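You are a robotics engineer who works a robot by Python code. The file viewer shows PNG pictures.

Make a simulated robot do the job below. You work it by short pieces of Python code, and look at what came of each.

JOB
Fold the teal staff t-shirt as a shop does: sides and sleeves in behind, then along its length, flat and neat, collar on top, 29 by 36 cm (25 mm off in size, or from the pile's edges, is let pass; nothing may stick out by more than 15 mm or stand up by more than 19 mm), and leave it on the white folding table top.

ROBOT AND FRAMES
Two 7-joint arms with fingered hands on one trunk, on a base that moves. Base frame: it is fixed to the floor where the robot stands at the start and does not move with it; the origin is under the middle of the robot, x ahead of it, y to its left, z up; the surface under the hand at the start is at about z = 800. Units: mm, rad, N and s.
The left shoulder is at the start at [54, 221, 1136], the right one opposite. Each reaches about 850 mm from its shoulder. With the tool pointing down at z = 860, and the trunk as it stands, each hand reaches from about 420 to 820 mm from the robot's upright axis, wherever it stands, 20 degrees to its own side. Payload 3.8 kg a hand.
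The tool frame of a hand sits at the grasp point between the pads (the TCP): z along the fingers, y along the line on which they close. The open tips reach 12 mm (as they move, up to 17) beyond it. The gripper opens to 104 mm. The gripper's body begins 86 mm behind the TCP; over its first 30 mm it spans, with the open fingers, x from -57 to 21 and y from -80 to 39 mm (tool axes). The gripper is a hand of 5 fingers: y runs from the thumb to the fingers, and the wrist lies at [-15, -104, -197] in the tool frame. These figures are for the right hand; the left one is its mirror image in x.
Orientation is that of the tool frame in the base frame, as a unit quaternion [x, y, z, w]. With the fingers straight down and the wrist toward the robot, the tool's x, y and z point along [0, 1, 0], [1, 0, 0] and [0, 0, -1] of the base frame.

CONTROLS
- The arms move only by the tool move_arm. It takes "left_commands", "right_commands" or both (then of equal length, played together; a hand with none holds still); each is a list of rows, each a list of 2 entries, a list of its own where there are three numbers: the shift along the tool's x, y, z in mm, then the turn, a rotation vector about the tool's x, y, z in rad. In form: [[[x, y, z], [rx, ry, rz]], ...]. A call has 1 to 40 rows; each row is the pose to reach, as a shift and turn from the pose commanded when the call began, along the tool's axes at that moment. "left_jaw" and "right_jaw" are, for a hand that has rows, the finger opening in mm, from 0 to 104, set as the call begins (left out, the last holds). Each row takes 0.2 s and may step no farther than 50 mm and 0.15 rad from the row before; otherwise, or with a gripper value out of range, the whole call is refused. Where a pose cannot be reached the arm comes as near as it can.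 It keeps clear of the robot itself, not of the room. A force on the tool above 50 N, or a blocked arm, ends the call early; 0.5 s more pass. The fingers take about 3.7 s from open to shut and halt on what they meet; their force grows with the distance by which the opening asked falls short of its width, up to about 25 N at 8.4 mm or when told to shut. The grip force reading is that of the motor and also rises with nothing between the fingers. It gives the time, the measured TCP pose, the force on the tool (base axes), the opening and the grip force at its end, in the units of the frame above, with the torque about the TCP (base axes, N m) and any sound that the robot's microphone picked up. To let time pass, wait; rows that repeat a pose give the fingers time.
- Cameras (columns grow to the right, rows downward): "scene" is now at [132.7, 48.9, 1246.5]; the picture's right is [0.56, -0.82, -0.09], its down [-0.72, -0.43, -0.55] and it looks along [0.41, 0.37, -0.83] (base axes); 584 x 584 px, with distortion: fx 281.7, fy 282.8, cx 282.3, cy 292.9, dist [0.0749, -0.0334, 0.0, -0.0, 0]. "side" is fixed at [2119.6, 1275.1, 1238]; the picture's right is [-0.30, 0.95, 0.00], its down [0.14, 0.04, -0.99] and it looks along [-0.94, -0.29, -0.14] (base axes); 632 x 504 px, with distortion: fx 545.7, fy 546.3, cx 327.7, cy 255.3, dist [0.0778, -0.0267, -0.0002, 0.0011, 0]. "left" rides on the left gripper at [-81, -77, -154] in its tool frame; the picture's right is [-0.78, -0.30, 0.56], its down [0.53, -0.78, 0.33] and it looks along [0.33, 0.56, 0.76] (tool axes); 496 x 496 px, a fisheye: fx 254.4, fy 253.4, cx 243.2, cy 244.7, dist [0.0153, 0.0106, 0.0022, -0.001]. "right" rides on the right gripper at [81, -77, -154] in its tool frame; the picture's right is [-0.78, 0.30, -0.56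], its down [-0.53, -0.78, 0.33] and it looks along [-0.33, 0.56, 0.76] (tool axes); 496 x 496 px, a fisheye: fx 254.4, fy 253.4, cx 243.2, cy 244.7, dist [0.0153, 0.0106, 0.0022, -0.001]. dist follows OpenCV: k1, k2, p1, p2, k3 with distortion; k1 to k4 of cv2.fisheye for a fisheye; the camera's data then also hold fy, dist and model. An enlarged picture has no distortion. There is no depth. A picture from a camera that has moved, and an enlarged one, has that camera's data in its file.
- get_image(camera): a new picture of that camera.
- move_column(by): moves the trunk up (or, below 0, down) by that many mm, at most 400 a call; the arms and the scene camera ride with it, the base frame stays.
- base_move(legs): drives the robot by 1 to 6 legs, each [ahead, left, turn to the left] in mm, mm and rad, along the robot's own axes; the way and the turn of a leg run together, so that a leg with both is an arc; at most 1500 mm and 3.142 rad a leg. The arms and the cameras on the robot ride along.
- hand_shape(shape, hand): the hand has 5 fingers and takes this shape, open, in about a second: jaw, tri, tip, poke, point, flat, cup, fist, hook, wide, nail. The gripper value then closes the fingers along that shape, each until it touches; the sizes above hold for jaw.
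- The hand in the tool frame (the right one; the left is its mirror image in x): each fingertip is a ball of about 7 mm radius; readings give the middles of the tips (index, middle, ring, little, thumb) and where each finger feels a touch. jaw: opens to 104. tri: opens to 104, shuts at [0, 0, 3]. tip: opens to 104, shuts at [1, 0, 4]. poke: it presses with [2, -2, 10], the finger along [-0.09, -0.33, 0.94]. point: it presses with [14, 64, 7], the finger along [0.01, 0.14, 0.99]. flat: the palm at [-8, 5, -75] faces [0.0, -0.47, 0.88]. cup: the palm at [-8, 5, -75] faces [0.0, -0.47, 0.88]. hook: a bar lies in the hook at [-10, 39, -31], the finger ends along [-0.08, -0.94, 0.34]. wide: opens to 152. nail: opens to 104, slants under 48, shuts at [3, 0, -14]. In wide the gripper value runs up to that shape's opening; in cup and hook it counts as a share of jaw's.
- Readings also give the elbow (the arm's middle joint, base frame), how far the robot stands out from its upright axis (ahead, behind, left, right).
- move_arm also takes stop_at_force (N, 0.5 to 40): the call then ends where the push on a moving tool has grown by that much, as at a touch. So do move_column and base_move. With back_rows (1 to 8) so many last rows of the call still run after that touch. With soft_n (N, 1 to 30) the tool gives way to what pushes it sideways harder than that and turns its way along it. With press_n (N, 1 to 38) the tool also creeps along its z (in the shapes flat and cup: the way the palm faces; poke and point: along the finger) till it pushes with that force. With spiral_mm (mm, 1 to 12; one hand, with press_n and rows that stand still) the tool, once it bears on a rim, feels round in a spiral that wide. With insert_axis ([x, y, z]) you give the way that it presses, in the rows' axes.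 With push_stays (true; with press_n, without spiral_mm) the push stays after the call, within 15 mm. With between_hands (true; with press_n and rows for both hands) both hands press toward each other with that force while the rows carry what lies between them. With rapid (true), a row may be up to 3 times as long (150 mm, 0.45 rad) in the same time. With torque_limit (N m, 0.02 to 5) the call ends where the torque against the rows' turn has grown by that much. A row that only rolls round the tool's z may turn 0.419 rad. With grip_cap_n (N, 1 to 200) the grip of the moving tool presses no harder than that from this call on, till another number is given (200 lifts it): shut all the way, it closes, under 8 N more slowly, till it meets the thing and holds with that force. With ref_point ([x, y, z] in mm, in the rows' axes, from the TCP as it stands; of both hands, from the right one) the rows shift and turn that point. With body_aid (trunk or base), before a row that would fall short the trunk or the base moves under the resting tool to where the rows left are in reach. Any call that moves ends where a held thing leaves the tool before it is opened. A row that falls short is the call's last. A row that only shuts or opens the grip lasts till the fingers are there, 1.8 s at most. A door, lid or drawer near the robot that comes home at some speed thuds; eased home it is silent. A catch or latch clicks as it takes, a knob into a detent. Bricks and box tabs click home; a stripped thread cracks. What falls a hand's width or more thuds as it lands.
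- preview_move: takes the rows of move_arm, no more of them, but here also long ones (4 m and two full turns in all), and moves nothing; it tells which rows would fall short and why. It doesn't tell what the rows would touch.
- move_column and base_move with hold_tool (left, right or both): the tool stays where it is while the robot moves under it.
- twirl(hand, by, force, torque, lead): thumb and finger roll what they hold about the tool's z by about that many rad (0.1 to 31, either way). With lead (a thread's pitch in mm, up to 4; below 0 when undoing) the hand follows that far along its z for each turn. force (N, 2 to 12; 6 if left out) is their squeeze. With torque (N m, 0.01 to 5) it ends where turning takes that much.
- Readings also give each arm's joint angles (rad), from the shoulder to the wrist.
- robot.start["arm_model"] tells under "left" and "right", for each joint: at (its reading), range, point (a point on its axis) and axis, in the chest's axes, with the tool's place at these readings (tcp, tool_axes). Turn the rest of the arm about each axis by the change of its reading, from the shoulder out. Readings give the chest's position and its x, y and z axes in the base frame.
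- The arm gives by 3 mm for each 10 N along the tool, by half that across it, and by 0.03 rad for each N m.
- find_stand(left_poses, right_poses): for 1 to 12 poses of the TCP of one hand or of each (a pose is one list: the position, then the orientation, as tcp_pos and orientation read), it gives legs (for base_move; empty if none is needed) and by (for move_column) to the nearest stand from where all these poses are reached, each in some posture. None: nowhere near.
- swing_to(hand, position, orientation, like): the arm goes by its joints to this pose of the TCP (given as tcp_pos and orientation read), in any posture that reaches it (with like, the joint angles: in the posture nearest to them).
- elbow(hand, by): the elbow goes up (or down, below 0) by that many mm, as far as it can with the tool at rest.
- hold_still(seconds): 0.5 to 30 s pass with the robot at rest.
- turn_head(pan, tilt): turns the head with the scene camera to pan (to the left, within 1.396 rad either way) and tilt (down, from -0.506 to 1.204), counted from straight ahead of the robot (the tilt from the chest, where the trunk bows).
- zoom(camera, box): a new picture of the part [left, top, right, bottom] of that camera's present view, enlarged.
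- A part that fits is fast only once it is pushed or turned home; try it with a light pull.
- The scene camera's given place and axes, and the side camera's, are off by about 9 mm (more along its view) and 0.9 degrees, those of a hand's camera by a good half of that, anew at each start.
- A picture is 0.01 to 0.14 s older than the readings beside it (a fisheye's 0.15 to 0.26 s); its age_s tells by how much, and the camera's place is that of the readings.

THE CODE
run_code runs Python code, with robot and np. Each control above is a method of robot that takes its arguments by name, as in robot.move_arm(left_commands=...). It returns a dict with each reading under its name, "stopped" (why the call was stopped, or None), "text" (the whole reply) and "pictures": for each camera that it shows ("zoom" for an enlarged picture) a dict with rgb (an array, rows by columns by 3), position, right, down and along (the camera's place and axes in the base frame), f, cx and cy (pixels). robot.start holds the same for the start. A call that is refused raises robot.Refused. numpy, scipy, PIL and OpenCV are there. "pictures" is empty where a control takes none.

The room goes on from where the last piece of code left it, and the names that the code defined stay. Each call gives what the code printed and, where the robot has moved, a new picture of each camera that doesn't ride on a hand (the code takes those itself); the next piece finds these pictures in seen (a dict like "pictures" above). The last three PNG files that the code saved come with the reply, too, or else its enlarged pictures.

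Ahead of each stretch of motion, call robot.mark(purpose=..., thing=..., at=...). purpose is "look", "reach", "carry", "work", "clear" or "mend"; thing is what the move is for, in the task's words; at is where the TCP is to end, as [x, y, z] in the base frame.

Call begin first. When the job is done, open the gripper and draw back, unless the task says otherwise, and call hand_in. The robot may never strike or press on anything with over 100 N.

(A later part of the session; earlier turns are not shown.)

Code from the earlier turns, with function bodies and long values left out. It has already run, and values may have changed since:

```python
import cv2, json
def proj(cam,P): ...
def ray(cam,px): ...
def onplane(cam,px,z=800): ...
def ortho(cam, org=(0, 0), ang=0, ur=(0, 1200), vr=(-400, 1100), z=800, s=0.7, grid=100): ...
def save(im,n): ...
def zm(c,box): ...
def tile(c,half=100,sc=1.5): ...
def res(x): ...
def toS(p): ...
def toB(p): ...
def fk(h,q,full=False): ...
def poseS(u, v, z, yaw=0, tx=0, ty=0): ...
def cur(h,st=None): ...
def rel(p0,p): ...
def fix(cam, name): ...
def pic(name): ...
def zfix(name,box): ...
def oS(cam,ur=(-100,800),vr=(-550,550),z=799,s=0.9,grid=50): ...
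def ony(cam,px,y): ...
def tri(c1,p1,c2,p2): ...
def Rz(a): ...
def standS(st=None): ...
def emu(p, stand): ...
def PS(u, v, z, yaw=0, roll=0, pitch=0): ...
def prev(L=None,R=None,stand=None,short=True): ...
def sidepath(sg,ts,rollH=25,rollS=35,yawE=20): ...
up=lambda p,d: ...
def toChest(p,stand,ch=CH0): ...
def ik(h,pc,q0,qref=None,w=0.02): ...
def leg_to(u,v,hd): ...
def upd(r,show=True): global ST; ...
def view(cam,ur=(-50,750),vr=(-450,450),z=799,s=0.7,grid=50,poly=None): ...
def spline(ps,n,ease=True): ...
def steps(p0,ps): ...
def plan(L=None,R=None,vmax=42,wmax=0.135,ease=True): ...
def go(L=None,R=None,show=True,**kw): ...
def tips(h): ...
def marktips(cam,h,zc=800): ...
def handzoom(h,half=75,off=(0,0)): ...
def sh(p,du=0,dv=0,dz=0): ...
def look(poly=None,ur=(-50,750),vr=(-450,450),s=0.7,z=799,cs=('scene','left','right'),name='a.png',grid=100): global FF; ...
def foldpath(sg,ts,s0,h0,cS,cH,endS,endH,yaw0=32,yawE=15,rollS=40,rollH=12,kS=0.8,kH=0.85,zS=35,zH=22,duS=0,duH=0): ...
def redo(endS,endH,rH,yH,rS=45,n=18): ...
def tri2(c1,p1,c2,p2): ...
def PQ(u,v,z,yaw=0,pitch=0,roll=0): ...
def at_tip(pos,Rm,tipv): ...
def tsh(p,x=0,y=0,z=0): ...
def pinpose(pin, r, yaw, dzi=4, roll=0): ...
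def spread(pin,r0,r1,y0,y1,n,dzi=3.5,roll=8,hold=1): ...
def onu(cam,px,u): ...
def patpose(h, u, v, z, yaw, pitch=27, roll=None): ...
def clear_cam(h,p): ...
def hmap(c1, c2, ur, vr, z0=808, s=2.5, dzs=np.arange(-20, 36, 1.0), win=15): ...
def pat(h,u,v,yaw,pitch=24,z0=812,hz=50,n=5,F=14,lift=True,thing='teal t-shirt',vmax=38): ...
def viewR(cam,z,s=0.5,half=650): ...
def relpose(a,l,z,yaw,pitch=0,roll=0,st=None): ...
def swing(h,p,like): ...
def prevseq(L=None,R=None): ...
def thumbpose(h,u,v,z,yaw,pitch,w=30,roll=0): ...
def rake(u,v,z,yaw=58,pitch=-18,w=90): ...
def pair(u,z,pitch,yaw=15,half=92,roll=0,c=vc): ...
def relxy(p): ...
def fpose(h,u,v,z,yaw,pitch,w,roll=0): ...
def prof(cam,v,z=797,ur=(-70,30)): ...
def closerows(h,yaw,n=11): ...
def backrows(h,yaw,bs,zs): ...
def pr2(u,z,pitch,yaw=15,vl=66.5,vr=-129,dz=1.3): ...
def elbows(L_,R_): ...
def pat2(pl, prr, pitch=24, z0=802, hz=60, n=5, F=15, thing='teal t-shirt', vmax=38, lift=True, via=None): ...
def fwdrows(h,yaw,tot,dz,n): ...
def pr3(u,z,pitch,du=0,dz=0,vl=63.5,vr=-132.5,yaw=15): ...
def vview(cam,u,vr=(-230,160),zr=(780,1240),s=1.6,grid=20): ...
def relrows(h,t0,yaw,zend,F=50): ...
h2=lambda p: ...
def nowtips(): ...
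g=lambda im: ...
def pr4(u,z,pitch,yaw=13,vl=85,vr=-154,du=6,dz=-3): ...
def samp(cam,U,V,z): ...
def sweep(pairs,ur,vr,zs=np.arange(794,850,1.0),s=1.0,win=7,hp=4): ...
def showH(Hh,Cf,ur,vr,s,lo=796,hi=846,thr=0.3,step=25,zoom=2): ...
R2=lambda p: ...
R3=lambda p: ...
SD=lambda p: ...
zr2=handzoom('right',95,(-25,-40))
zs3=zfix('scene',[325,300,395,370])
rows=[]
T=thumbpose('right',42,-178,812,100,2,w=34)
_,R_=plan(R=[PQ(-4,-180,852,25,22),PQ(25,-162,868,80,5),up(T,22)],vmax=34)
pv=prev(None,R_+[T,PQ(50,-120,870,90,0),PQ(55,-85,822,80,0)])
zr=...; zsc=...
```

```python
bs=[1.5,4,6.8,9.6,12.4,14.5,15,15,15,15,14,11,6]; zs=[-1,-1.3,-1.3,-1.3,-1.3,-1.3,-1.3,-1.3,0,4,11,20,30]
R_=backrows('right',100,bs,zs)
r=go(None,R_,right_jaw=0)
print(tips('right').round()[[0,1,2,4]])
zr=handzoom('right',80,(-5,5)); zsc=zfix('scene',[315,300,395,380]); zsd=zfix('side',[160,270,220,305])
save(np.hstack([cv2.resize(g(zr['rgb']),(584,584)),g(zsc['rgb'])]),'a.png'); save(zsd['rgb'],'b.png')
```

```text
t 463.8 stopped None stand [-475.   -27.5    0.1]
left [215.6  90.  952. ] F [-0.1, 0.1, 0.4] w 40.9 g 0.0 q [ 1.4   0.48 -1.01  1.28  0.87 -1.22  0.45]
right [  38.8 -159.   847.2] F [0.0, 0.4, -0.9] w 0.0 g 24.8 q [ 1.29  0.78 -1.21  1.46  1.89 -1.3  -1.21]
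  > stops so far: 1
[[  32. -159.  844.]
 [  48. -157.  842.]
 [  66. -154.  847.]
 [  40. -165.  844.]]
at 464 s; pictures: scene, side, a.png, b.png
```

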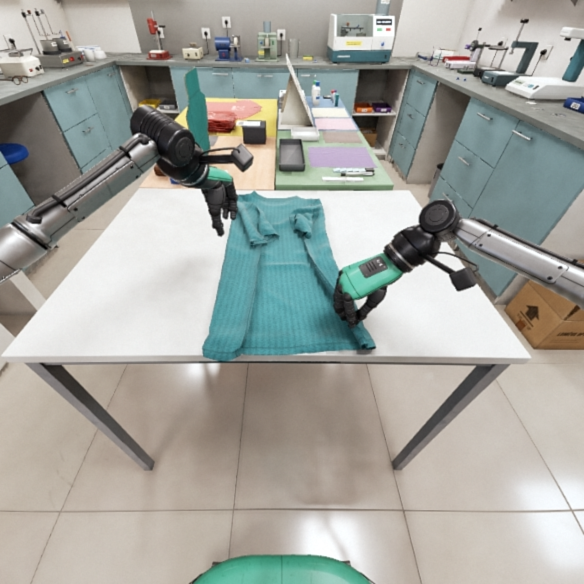

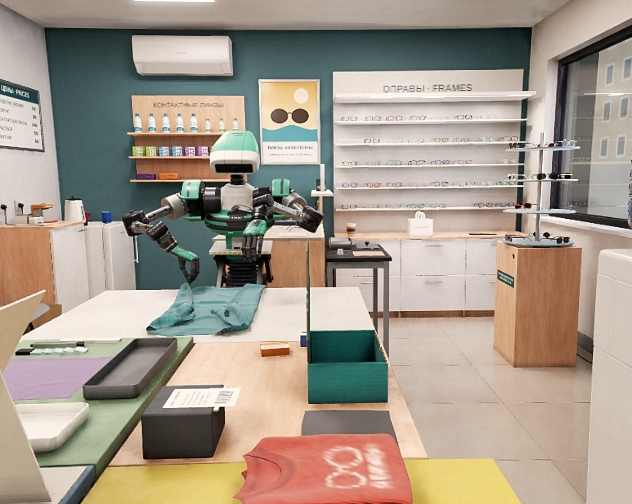

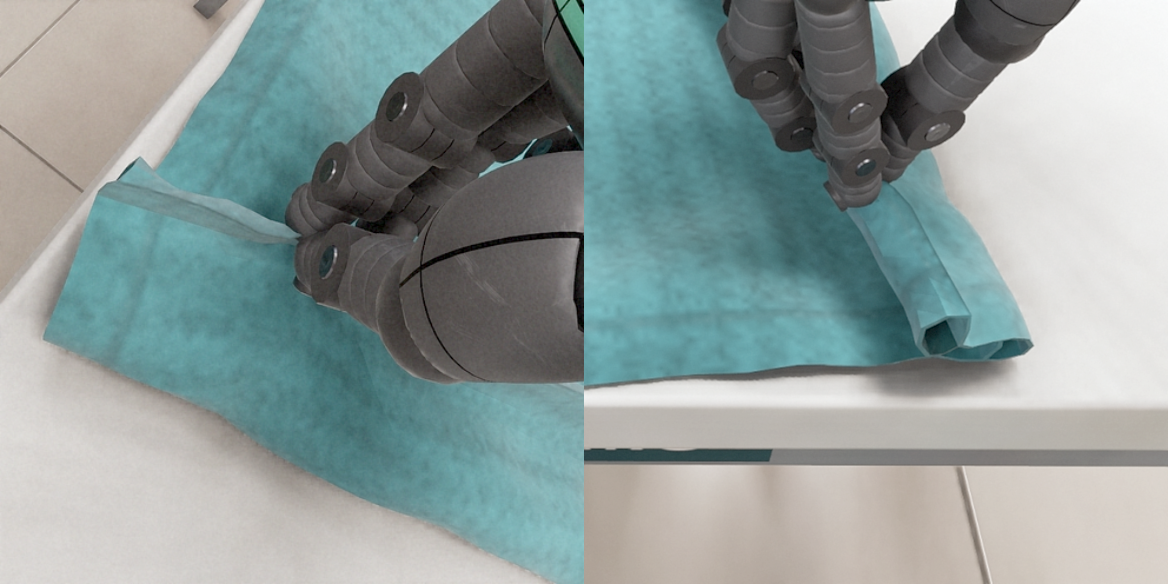

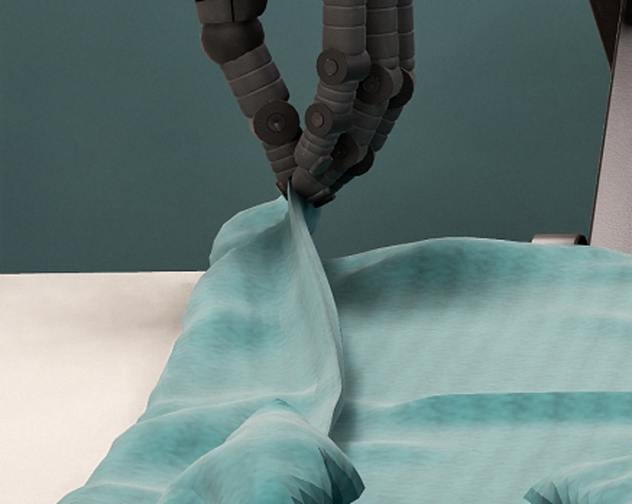

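```python
_,R_=plan(R=[PQ(45,-140,868,97,2),PQ(52,-112,858,93,1),PQ(57,-88,826,90,0)],vmax=14)
print(len(R_),prev(None,R_))
robot.mark(purpose='mend',thing='right flap at the hem of the teal t-shirt',at=[float(x) for x in R_[-1][0]])
r=go(None,R_)
zsc=zfix('scene',[190,185,400,395])
save(np.hstack([view(c,(-40,460),(-240,160),804,1.5,20) for c in (zsc,pic('right'))]),'a.png')
zsd=zfix('side',[160,270,270,335]); save(zsd['rgb'],'b.png')
```

```text
10 every row is in reach
t 466.3 stopped None stand [-475.   -27.5    0.1]
left [215.8  89.9 951.9] F [-0.1, 0.1, 0.2] w 40.9 g 0.0 q [ 1.4   0.48 -1.01  1.28  0.87 -1.22  0.45]
right [ 57.1 -88.  825.8] F [-0.6, 0.3, -0.6] w 0.0 g 25.4 q [ 1.31  0.62 -1.29  1.42  1.75 -1.13 -0.94]
  > stops so far: 1
at 466 s; pictures: scene, side, a.png, b.png
```

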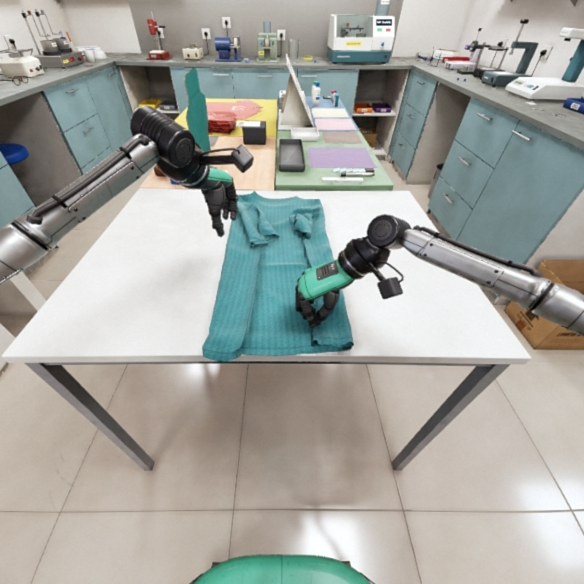

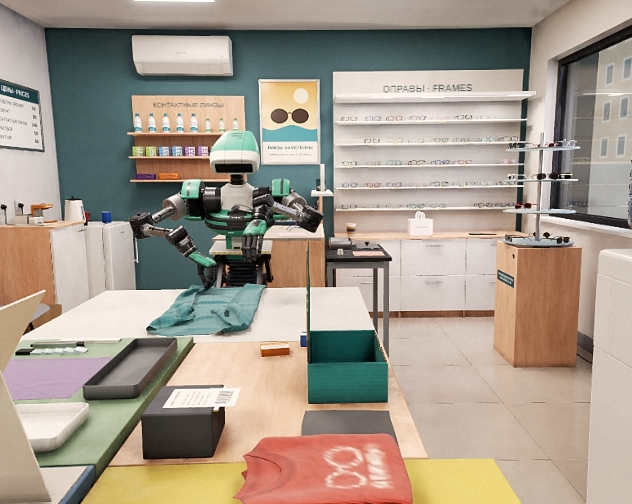

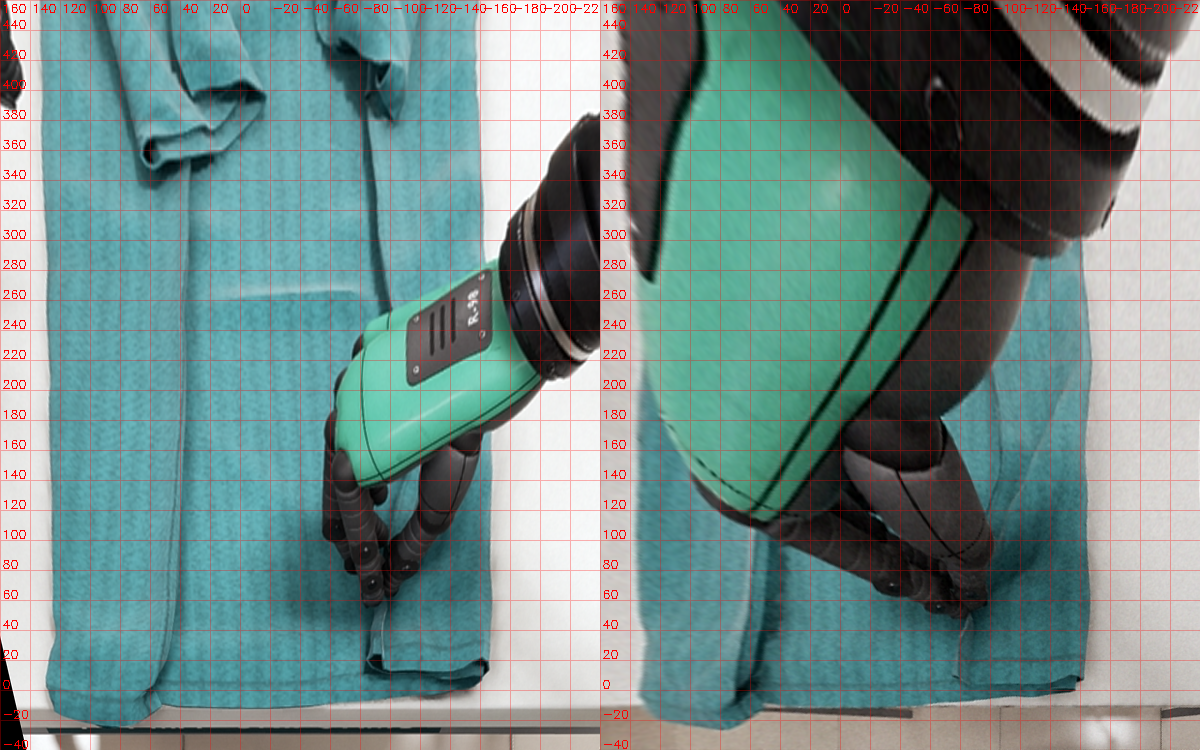

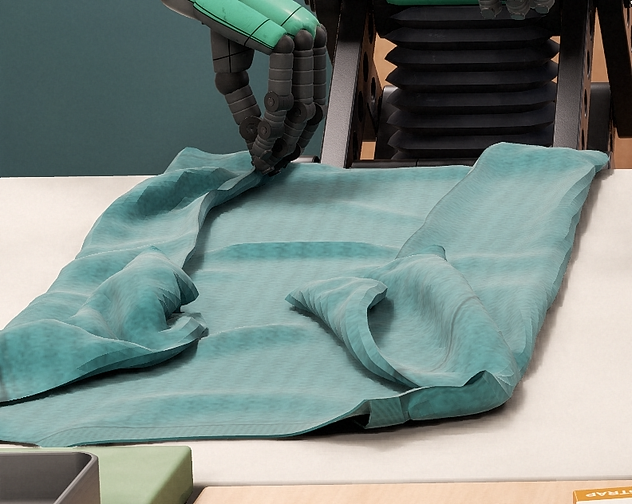

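```python
b=cur('right')
pre=[sh(b,-2,2,-2),sh(b,-5,4,-4)]
r=go(None,pre,show=False)
b=cur('right')
fw=[(1,0),(3,-1),(6,-2),(10,-2),(14,-2),(18,-2),(22,-1),(24,8),(22,30)]
R_=[sh(b,0,f,z) for f,z in fw]
Q=patpose('right',90,-135,880,20,24)
Q=PQ(20,-150,905,25,20)
R_+=spline([R_[-1],PQ(45,-85,885,70,5),Q],11)
pv=prev(None,R_); print(pv,steps(b,R_))
if 'every row' in pv:
    robot.mark(purpose='clear',thing='right flap at the hem of the teal t-shirt',at=[float(x) for x in Q[0]])
    r=go(None,R_,right_jaw=34)
    zsc=zfix('scene',[190,185,400,395])
    save(np.hstack([view(c,(-40,460),(-240,160),804,1.5,20) for c in (zsc,pic('right'))]),'a.png')
    zsd=zfix('side',[160,270,270,335]); save(zsd['rgb'],'b.png')
```

```text
> stops so far: 1
every row is in reach (np.float64(22.090722034374522), 0.14132135365875909)
t 472.4 stopped None stand [-475.   -27.5    0.1]
left [215.7  89.9 951.9] F [-0.1, 0.1, 0.4] w 40.9 g 0.0 q [ 1.4   0.48 -1.01  1.28  0.87 -1.22  0.45]
right [  20.1 -149.8  905.3] F [-0.5, 0.7, -0.6] w 35.7 g 0.0 q [ 1.12  1.18 -1.2   2.3   0.53 -0.84  0.95]
  > stops so far: 1
at 472 s; pictures: scene, side, a.png, b.png
```

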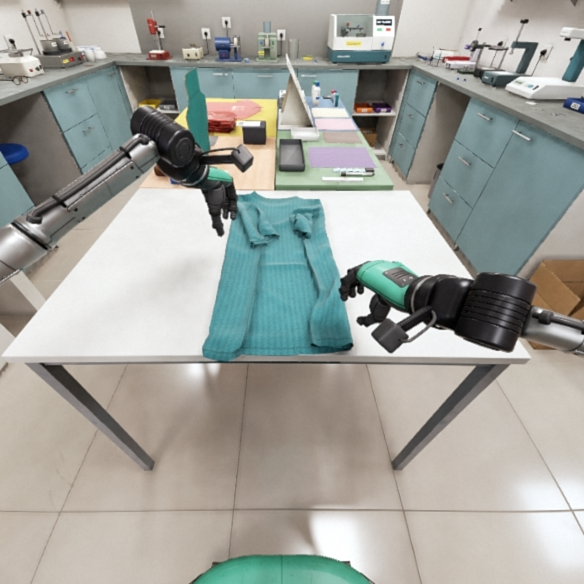

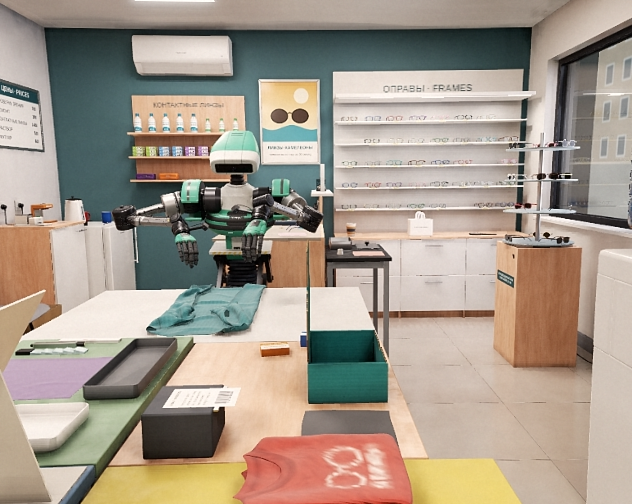

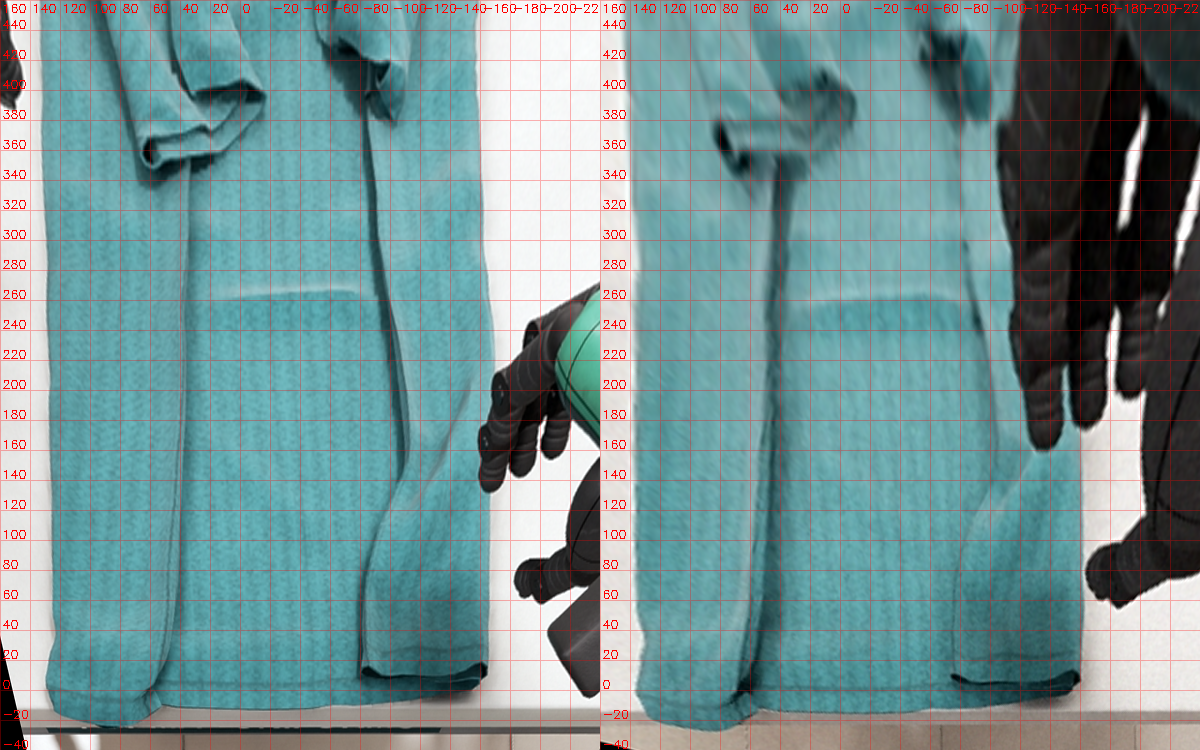

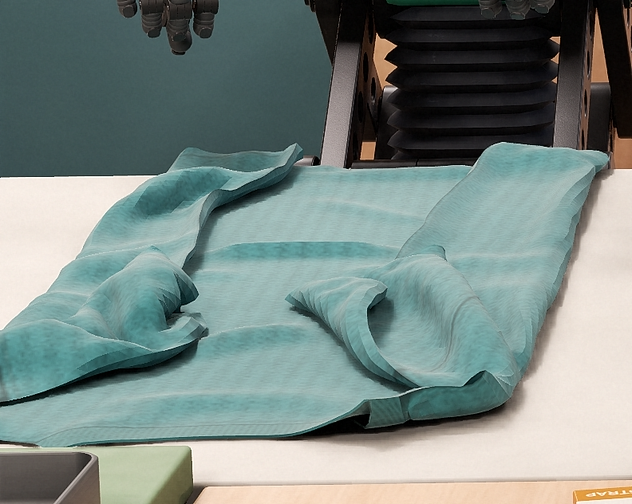

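```python
def ft(u,v,z,yaw,pitch=0): return fpose('right',u,v,z,yaw,pitch,0)
W=[ft(115,-168,862,48,6),ft(138,-160,824,54,0),ft(150,-146,817,56,0)]
_,R1=plan(R=W,vmax=30)
R2=[ft(150+45*t,-146+72*t,817,56,0) for t in (0.14,0.3,0.46,0.62,0.78,0.92)]
Q=PQ(212,-140,945,15,5)
R3=spline([R2[-1],ft(198,-70,835,54,0),ft(203,-85,890,40,2),Q],8)
R_=R1+R2+R3
pv=prev(None,R_); print(pv,len(R_),steps(cur('right'),R_))
print([clear_cam('right',p)[0] for p in (R2[-1],R3[2],R3[4],Q)],clear_cam('left',cur('left')))
if 'every row' in pv:
    robot.mark(purpose='mend',thing='right flap of the teal t-shirt (smooth it)',at=[float(x) for x in R2[-1][0]])
    r=go(None,R_,right_jaw=0)
    zsc=zfix('scene',[190,185,400,395])
    save(np.hstack([view(c,(-40,460),(-240,160),804,1.5,20) for c in (zsc,pic('right'))]),'a.png')
    zsd=zfix('side',[160,270,270,335]); save(zsd['rgb'],'b.png')
```

```text
every row is in reach 21 (np.float64(29.926302058105616), 0.12753342182681787)
[array([  75., -103.,  975.]), array([  80.,  -80., 1034.]), array([  86.,  -76., 1070.]), array([ 104.,  -85., 1092.])] (array([ 114.,   30., 1102.]), array([ 107.,  130., 1143.]))
t 477.1 stopped None stand [-475.   -27.5    0.1]
left [215.7  89.9 951.9] F [0.0, 0.1, 0.3] w 40.9 g 0.0 q [ 1.4   0.48 -1.01  1.28  0.87 -1.22  0.45]
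right [ 211.6 -140.2  945.6] F [-0.3, 0.6, -1.0] w 0.0 g 2.5 q [ 1.63  0.59 -1.42  1.35  1.08 -1.    0.59]
  > stops so far: 1
at 477 s; pictures: scene, side, a.png, b.png
```

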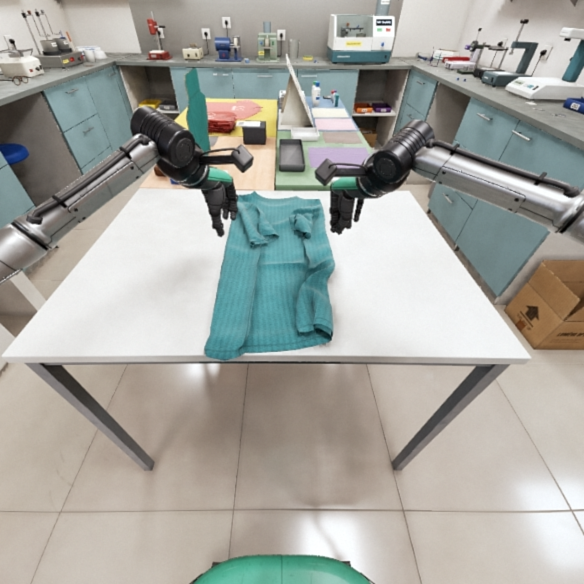

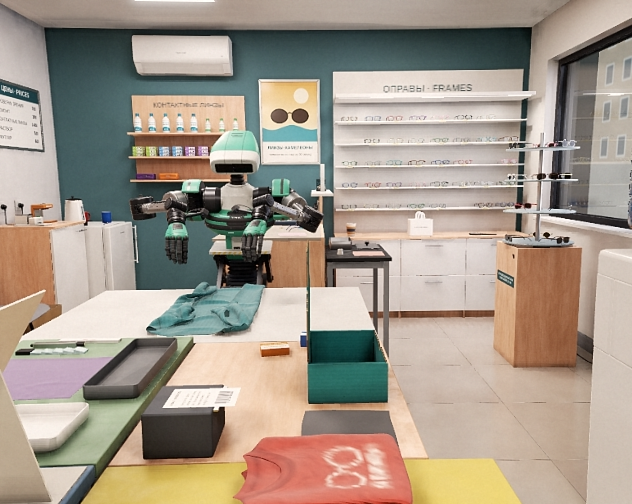

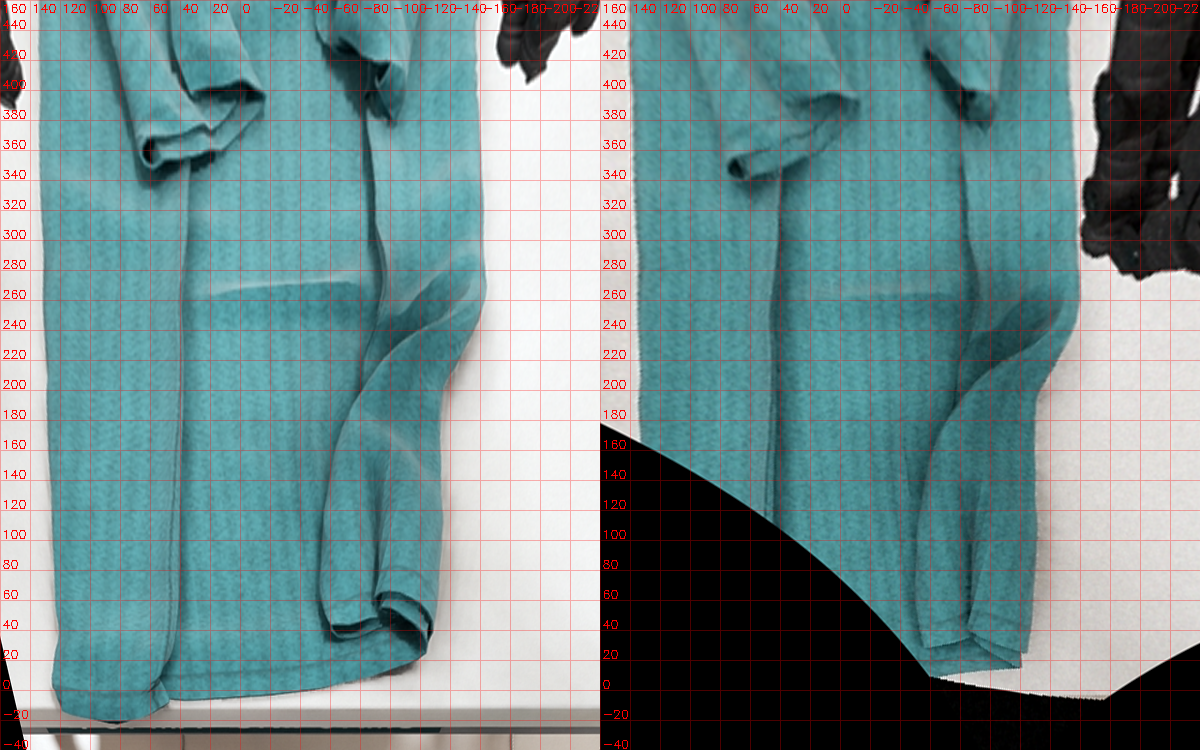

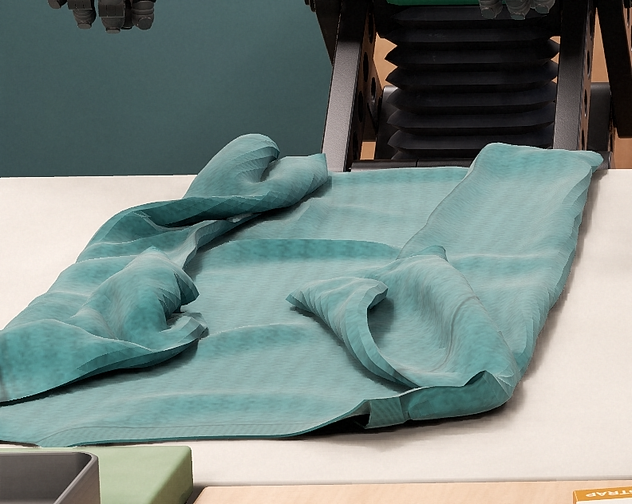

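```python
T=thumbpose('right',60,-74,812,92,2,w=34)
_,R_=plan(R=[PQ(130,-95,915,55,3),up(T,50),up(T,24)],vmax=34)
pv=prev(None,R_+[T,PQ(35,-150,905,90,2),PQ(28,-215,860,85,2),PQ(32,-84,824,90,0)]); print(len(R_),pv)
print([clear_cam('right',p)[0] for p in R_[::3]])
if 'every row' in pv:
    robot.mark(purpose='mend',thing='right flap at the hem of the teal t-shirt',at=[float(x) for x in T[0]])
    r=go(None,R_,right_jaw=34)
    zr=handzoom('right',85,(-10,10)); zsc=zfix('scene',[275,290,355,370])
    save(np.hstack([cv2.resize(g(marktips(zr,'right',810)),(584,584)),g(marktips(zsc,'right',810))]),'a.png')
    save(view(pic('right'),(-20,160),(-160,0),810,4,10),'b.png')
```

```text
14 every row is in reach
[array([  94.,  -87., 1090.]), array([  54., -101., 1081.]), array([  13., -119., 1064.]), array([ -21., -125., 1042.]), array([ -19., -134., 1010.])]
t 480.6 stopped None stand [-475.   -27.5    0.1]
left [215.7  89.8 952. ] F [-0.2, 0.1, 0.6] w 40.9 g 0.1 q [ 1.4   0.48 -1.01  1.28  0.87 -1.22  0.45]
right [ 58.5 -49.5 839.6] F [-0.2, 0.9, -1.1] w 32.5 g 0.1 q [ 1.37  0.54 -1.33  1.38  1.79 -1.11 -0.93]
  > stops so far: 1
at 481 s; pictures: scene, side, a.png, b.png
```

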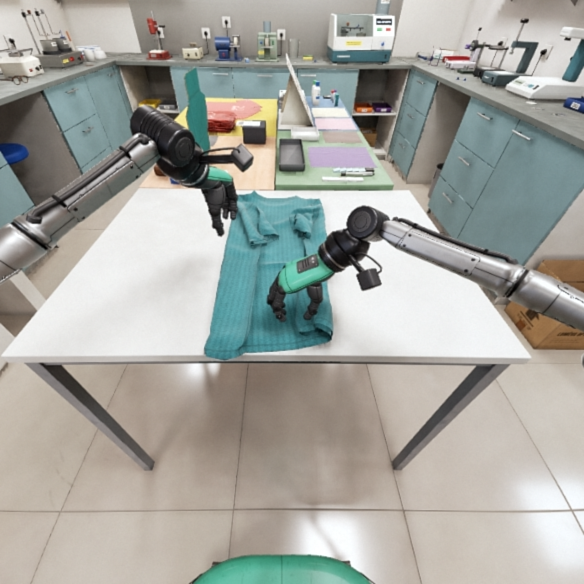

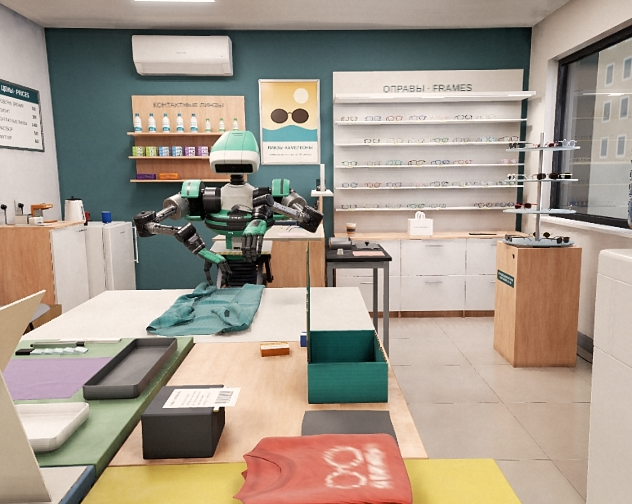

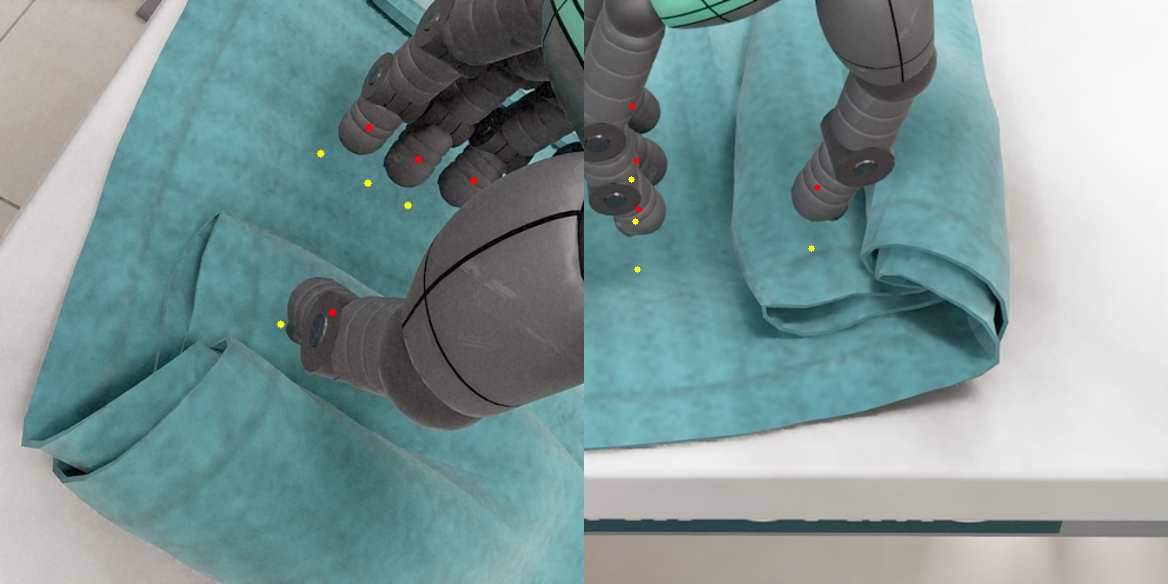

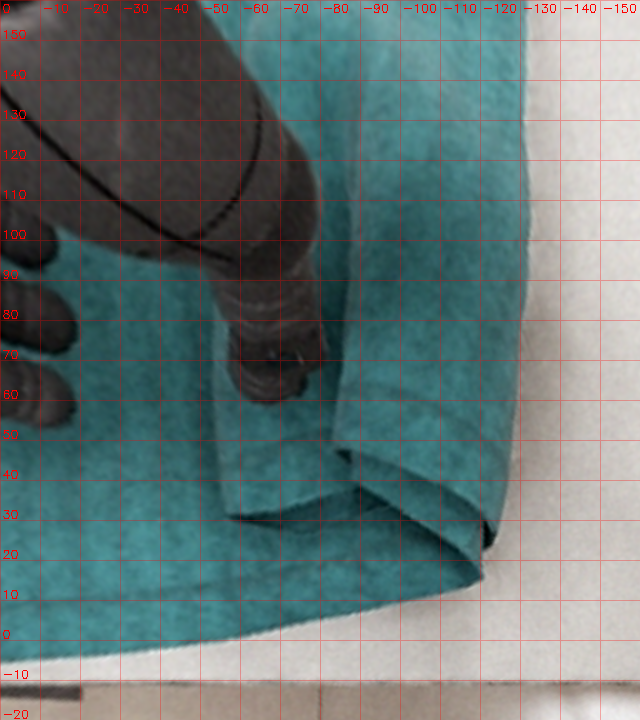

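```python
T=thumbpose('right',57,-74,811,92,2,w=32.5)
r=go(None,[up(T,12),up(T,3),T],show=False); print(r['right_force'],tips('right').round()[[0,1,2,4]])
bs=[1.5,4,6.8,9.6,12.4,14.5,15,15,15,15,17,22,28]; zs=[-0.5,-0.8,-0.8,-0.8,-0.8,-0.8,-0.8,-0.8,0,4,11,22,34]
R_=backrows('right',92,bs,zs)
r=go(None,R_,right_jaw=0)
print(tips('right').round()[[0,1,2,4]])
zr=handzoom('right',85,(-10,10)); zsc=zfix('scene',[275,290,355,370]); zsd=zfix('side',[170,270,230,305])
save(np.hstack([cv2.resize(g(zr['rgb']),(584,584)),g(zsc['rgb'])]),'a.png'); save(zsd['rgb'],'b.png')
```

```text
> stops so far: 1
[0.0, -0.2, 2.3] [[ 50. -25. 813.]
 [ 68. -25. 813.]
 [ 84. -24. 818.]
 [ 57. -74. 811.]]
t 484.7 stopped None stand [-475.   -27.5    0.1]
left [215.7  89.9 952. ] F [-0.2, 0.0, 0.4] w 40.9 g 0.1 q [ 1.4   0.48 -1.01  1.28  0.87 -1.22  0.45]
right [ 57.7 -78.4 848.8] F [-0.5, 0.7, -1.1] w 0.0 g 24.2 q [ 1.38  0.62 -1.32  1.42  1.83 -1.13 -0.96]
  > stops so far: 1
[[ 51. -76. 844.]
 [ 68. -74. 844.]
 [ 85. -78. 849.]
 [ 58. -80. 846.]]
at 485 s; pictures: scene, side, a.png, b.png
```

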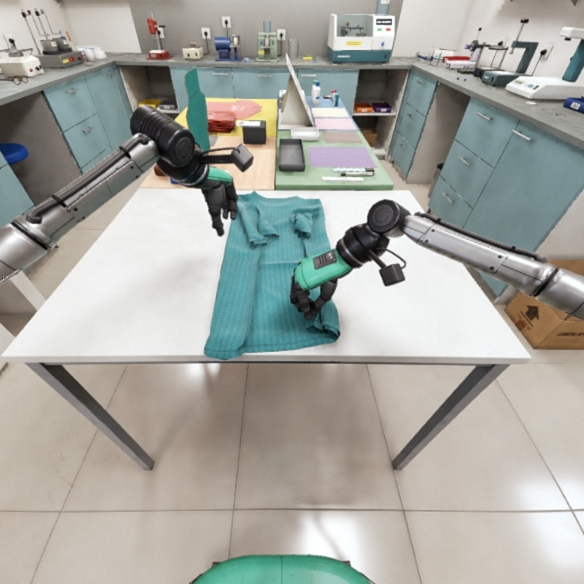

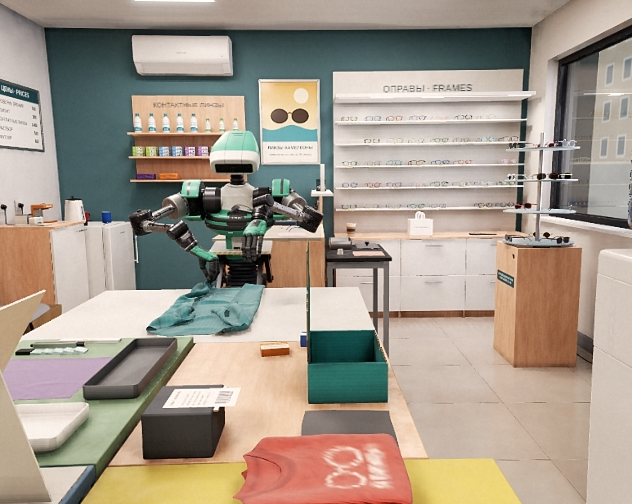

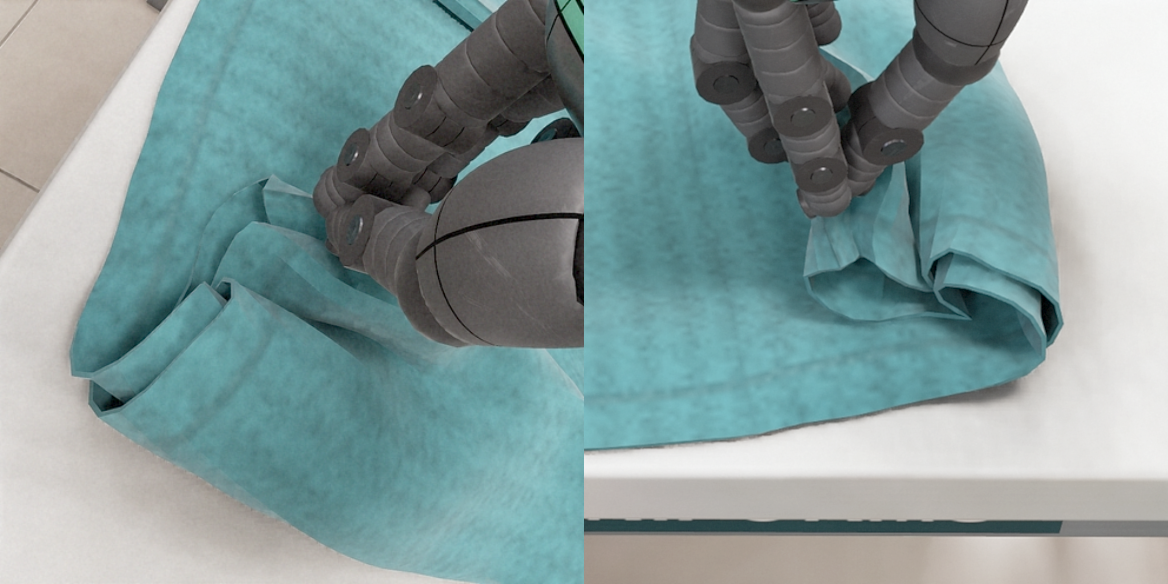

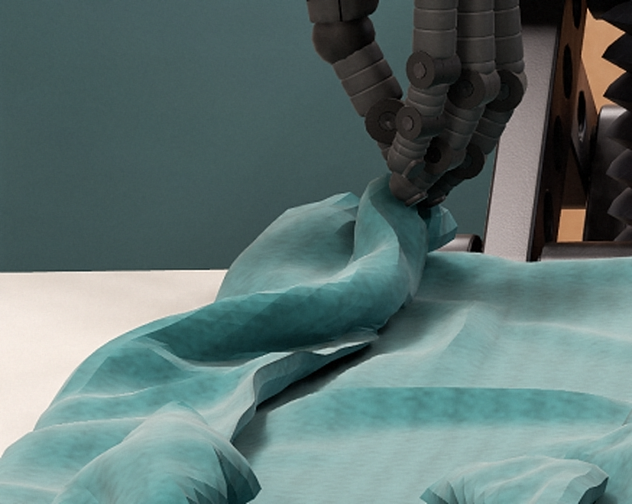

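```python
_,R_=plan(R=[PQ(48,-118,888,92,2),PQ(35,-175,890,90,2),PQ(28,-228,845,88,2)],vmax=18)
print(len(R_),prev(None,R_))
r=go(None,R_)
zsc=zfix('scene',[190,185,400,395])
save(np.hstack([view(c,(-40,460),(-280,160),804,1.5,20) for c in (zsc,pic('left'))]),'a.png')
zsd=zfix('side',[150,265,270,335]); save(zsd['rgb'],'b.png')
```

```text
15 every row is in reach
t 488.1 stopped None stand [-475.   -27.5    0.1]
left [215.7  89.8 952. ] F [-0.1, 0.1, 0.5] w 40.9 g 0.1 q [ 1.4   0.48 -1.01  1.28  0.87 -1.22  0.45]
right [  29.  -228.1  844.8] F [-0.1, 0.8, -0.8] w 0.0 g 24.4 q [ 1.26  1.01 -1.22  1.58  1.94 -1.18 -1.15]
  > stops so far: 1
at 488 s; pictures: scene, side, a.png, b.png
```

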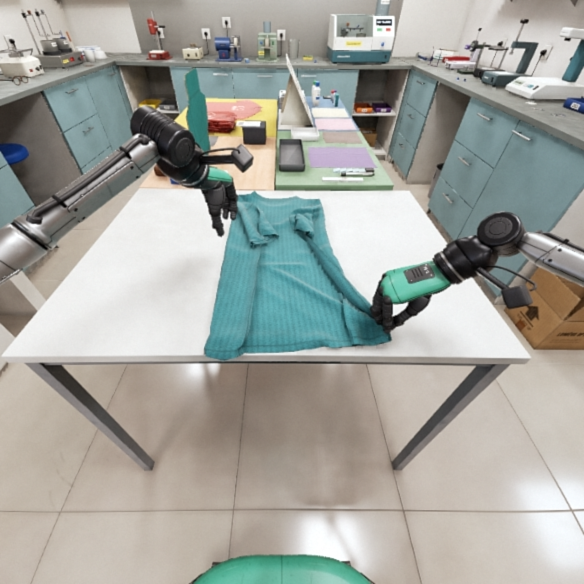

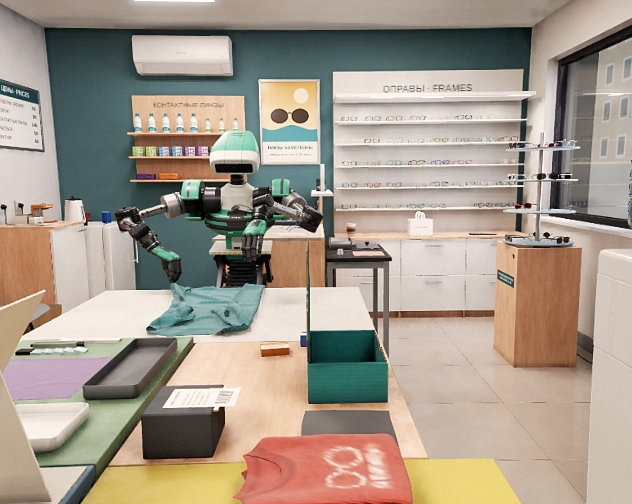

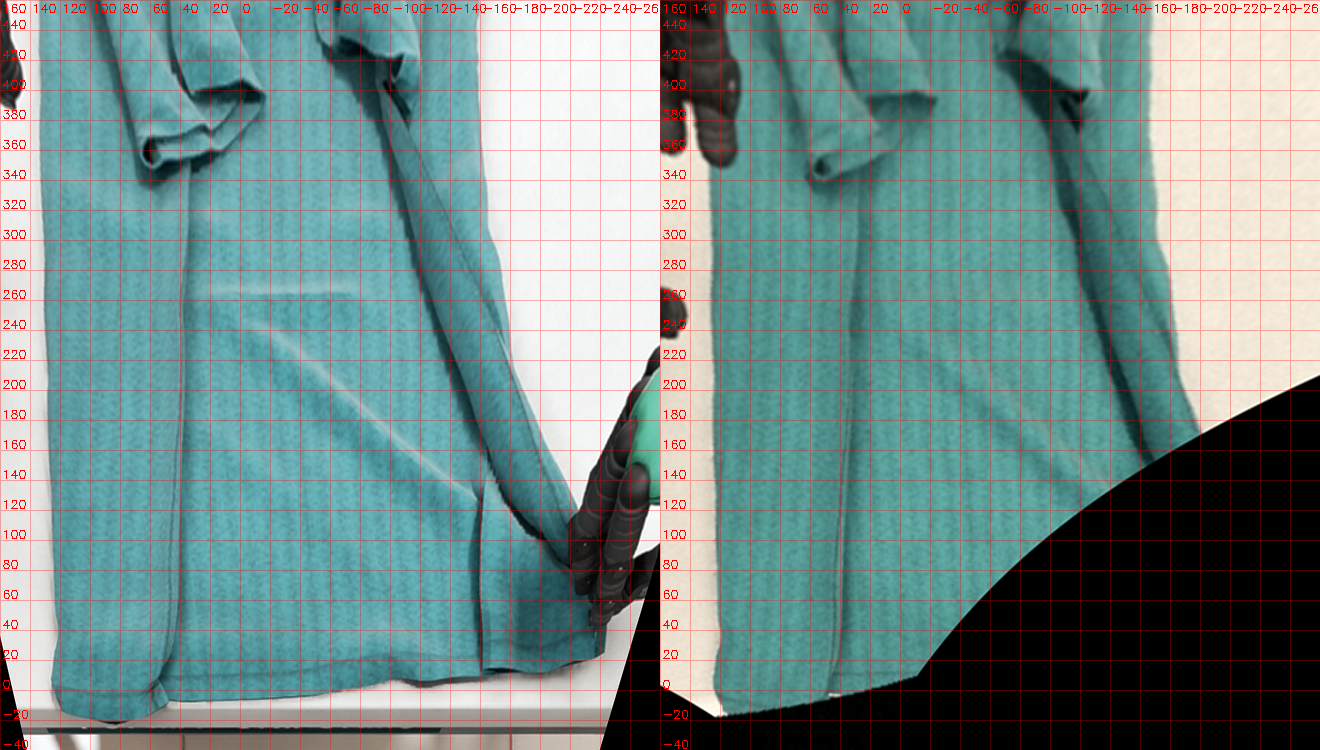

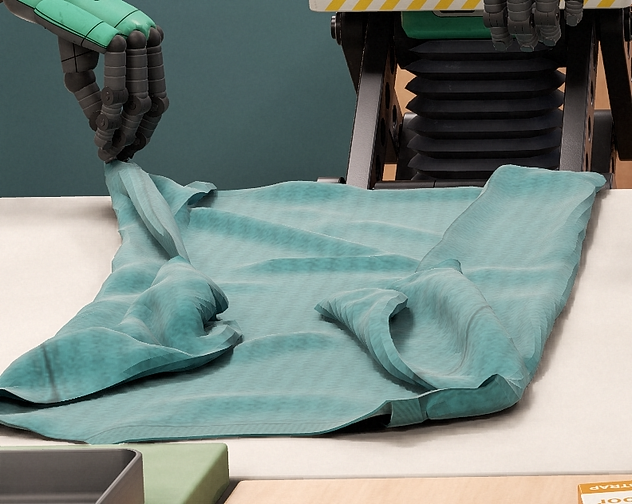

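```python
_,R_=plan(R=[PQ(22,-254,826,88,2)],vmax=10)
r=go(None,R_)
zsc=zfix('scene',[190,185,420,395])
save(np.hstack([view(c,(-40,460),(-280,160),804,1.5,20) for c in (zsc,pic('right'))]),'a.png')
zsd=zfix('side',[150,265,270,335]); save(zsd['rgb'],'b.png')
zsc=zfix('scene',[320,295,410,365]); save(g(zsc['rgb']),'c.png')
```

```text
t 489.7 stopped None stand [-475.   -27.5    0.1]
left [215.7  89.9 951.9] F [-0.1, 0.2, 0.4] w 40.9 g 0.1 q [ 1.4   0.48 -1.01  1.28  0.87 -1.22  0.45]
right [  22.1 -253.8  825.3] F [0.0, 0.6, -1.1] w 0.0 g 24.9 q [ 1.21  1.05 -1.22  1.57  1.96 -1.17 -1.22]
  > stops so far: 1
at 490 s; pictures: scene, side, a.png, b.png, c.png
```

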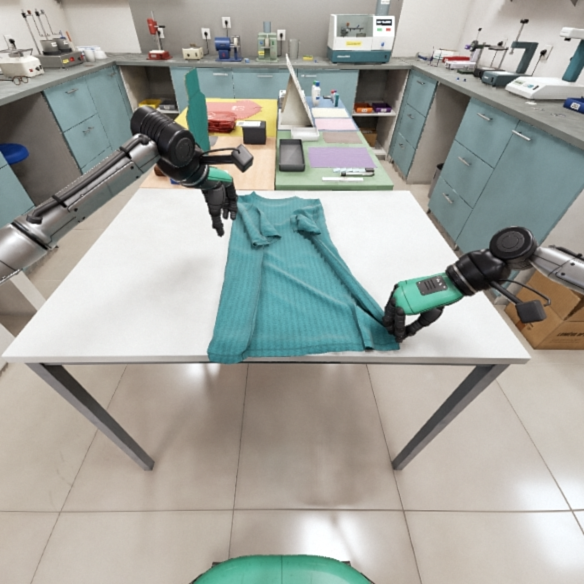

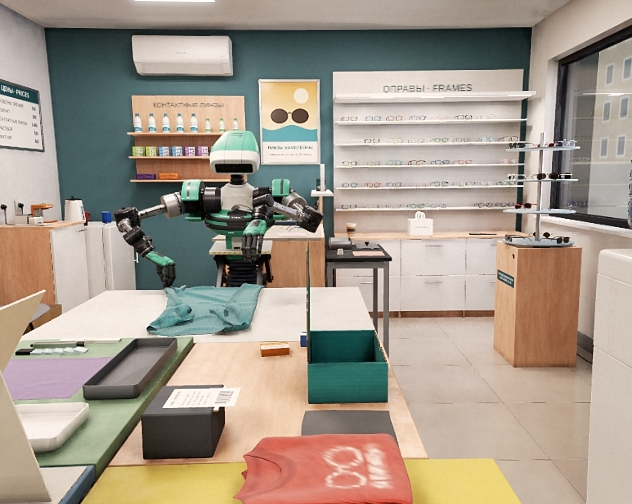

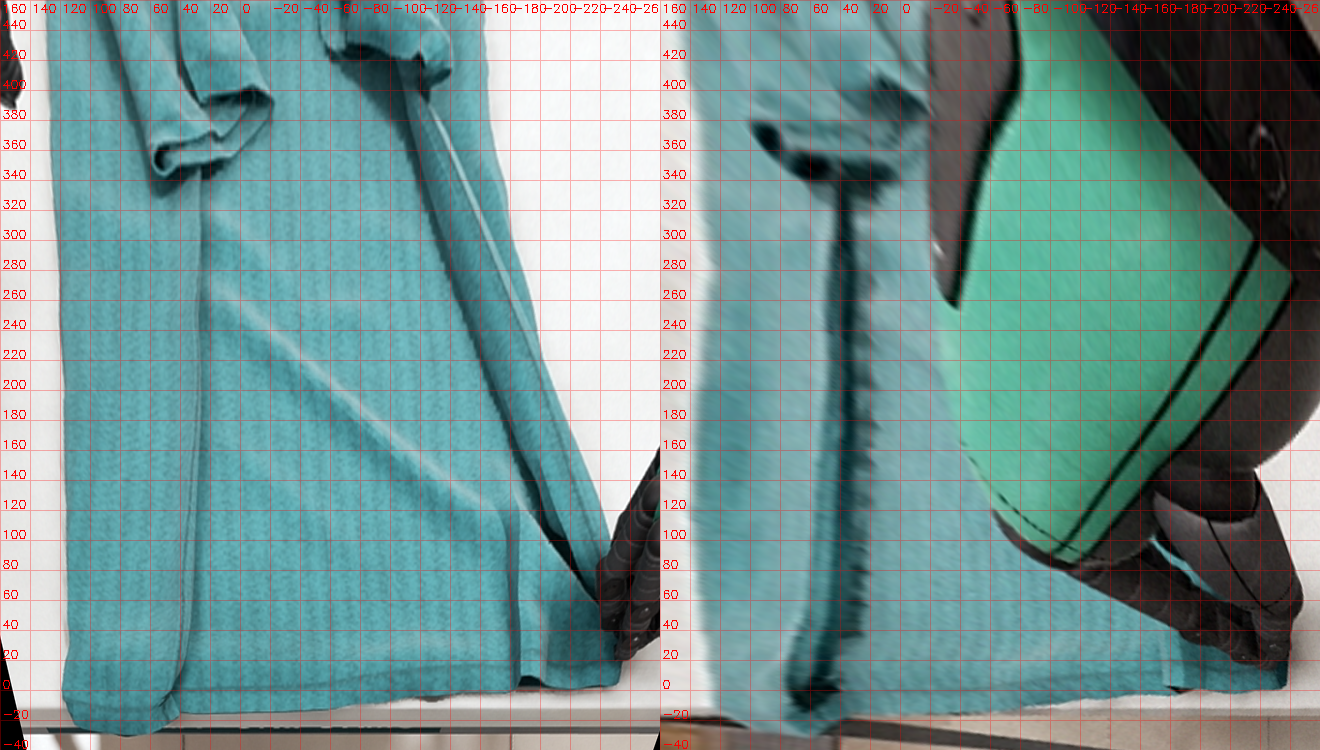

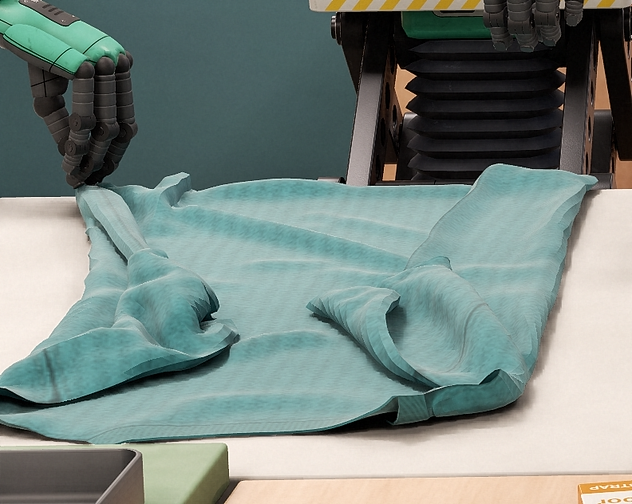

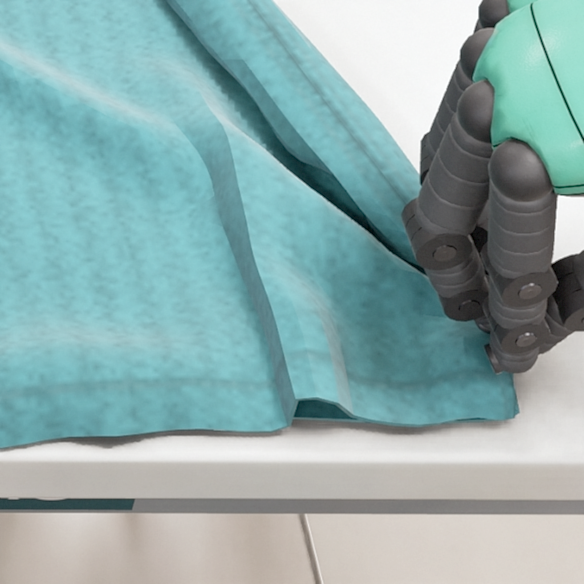

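```python
_,R_=plan(R=[PQ(18,-222,872,89,2),PQ(11,-165,892,90,2),PQ(6,-116,868,90,1),PQ(5,-89,828,90,0)],vmax=18)
print(len(R_),prev(None,R_))
r=go(None,R_)
zsc=zfix('scene',[190,185,420,395])
save(np.hstack([view(c,(-60,460),(-240,160),804,1.5,20) for c in (zsc,pic('left'))]),'a.png')
zsd=zfix('side',[150,265,270,335]); save(zsd['rgb'],'b.png')
```

```text
17 every row is in reach
t 493.8 stopped None stand [-475.   -27.5    0.1]
left [215.7  89.9 951.9] F [-0.1, 0.2, 0.3] w 40.9 g 0.1 q [ 1.4   0.48 -1.01  1.28  0.87 -1.22  0.45]
right [  5.5 -88.3 827.9] F [-0.1, 0.6, -0.7] w 0.0 g 24.9 q [ 1.31  0.76 -1.34  1.68  1.71 -1.05 -0.8 ]
  > stops so far: 1
at 494 s; pictures: scene, side, a.png, b.png
```

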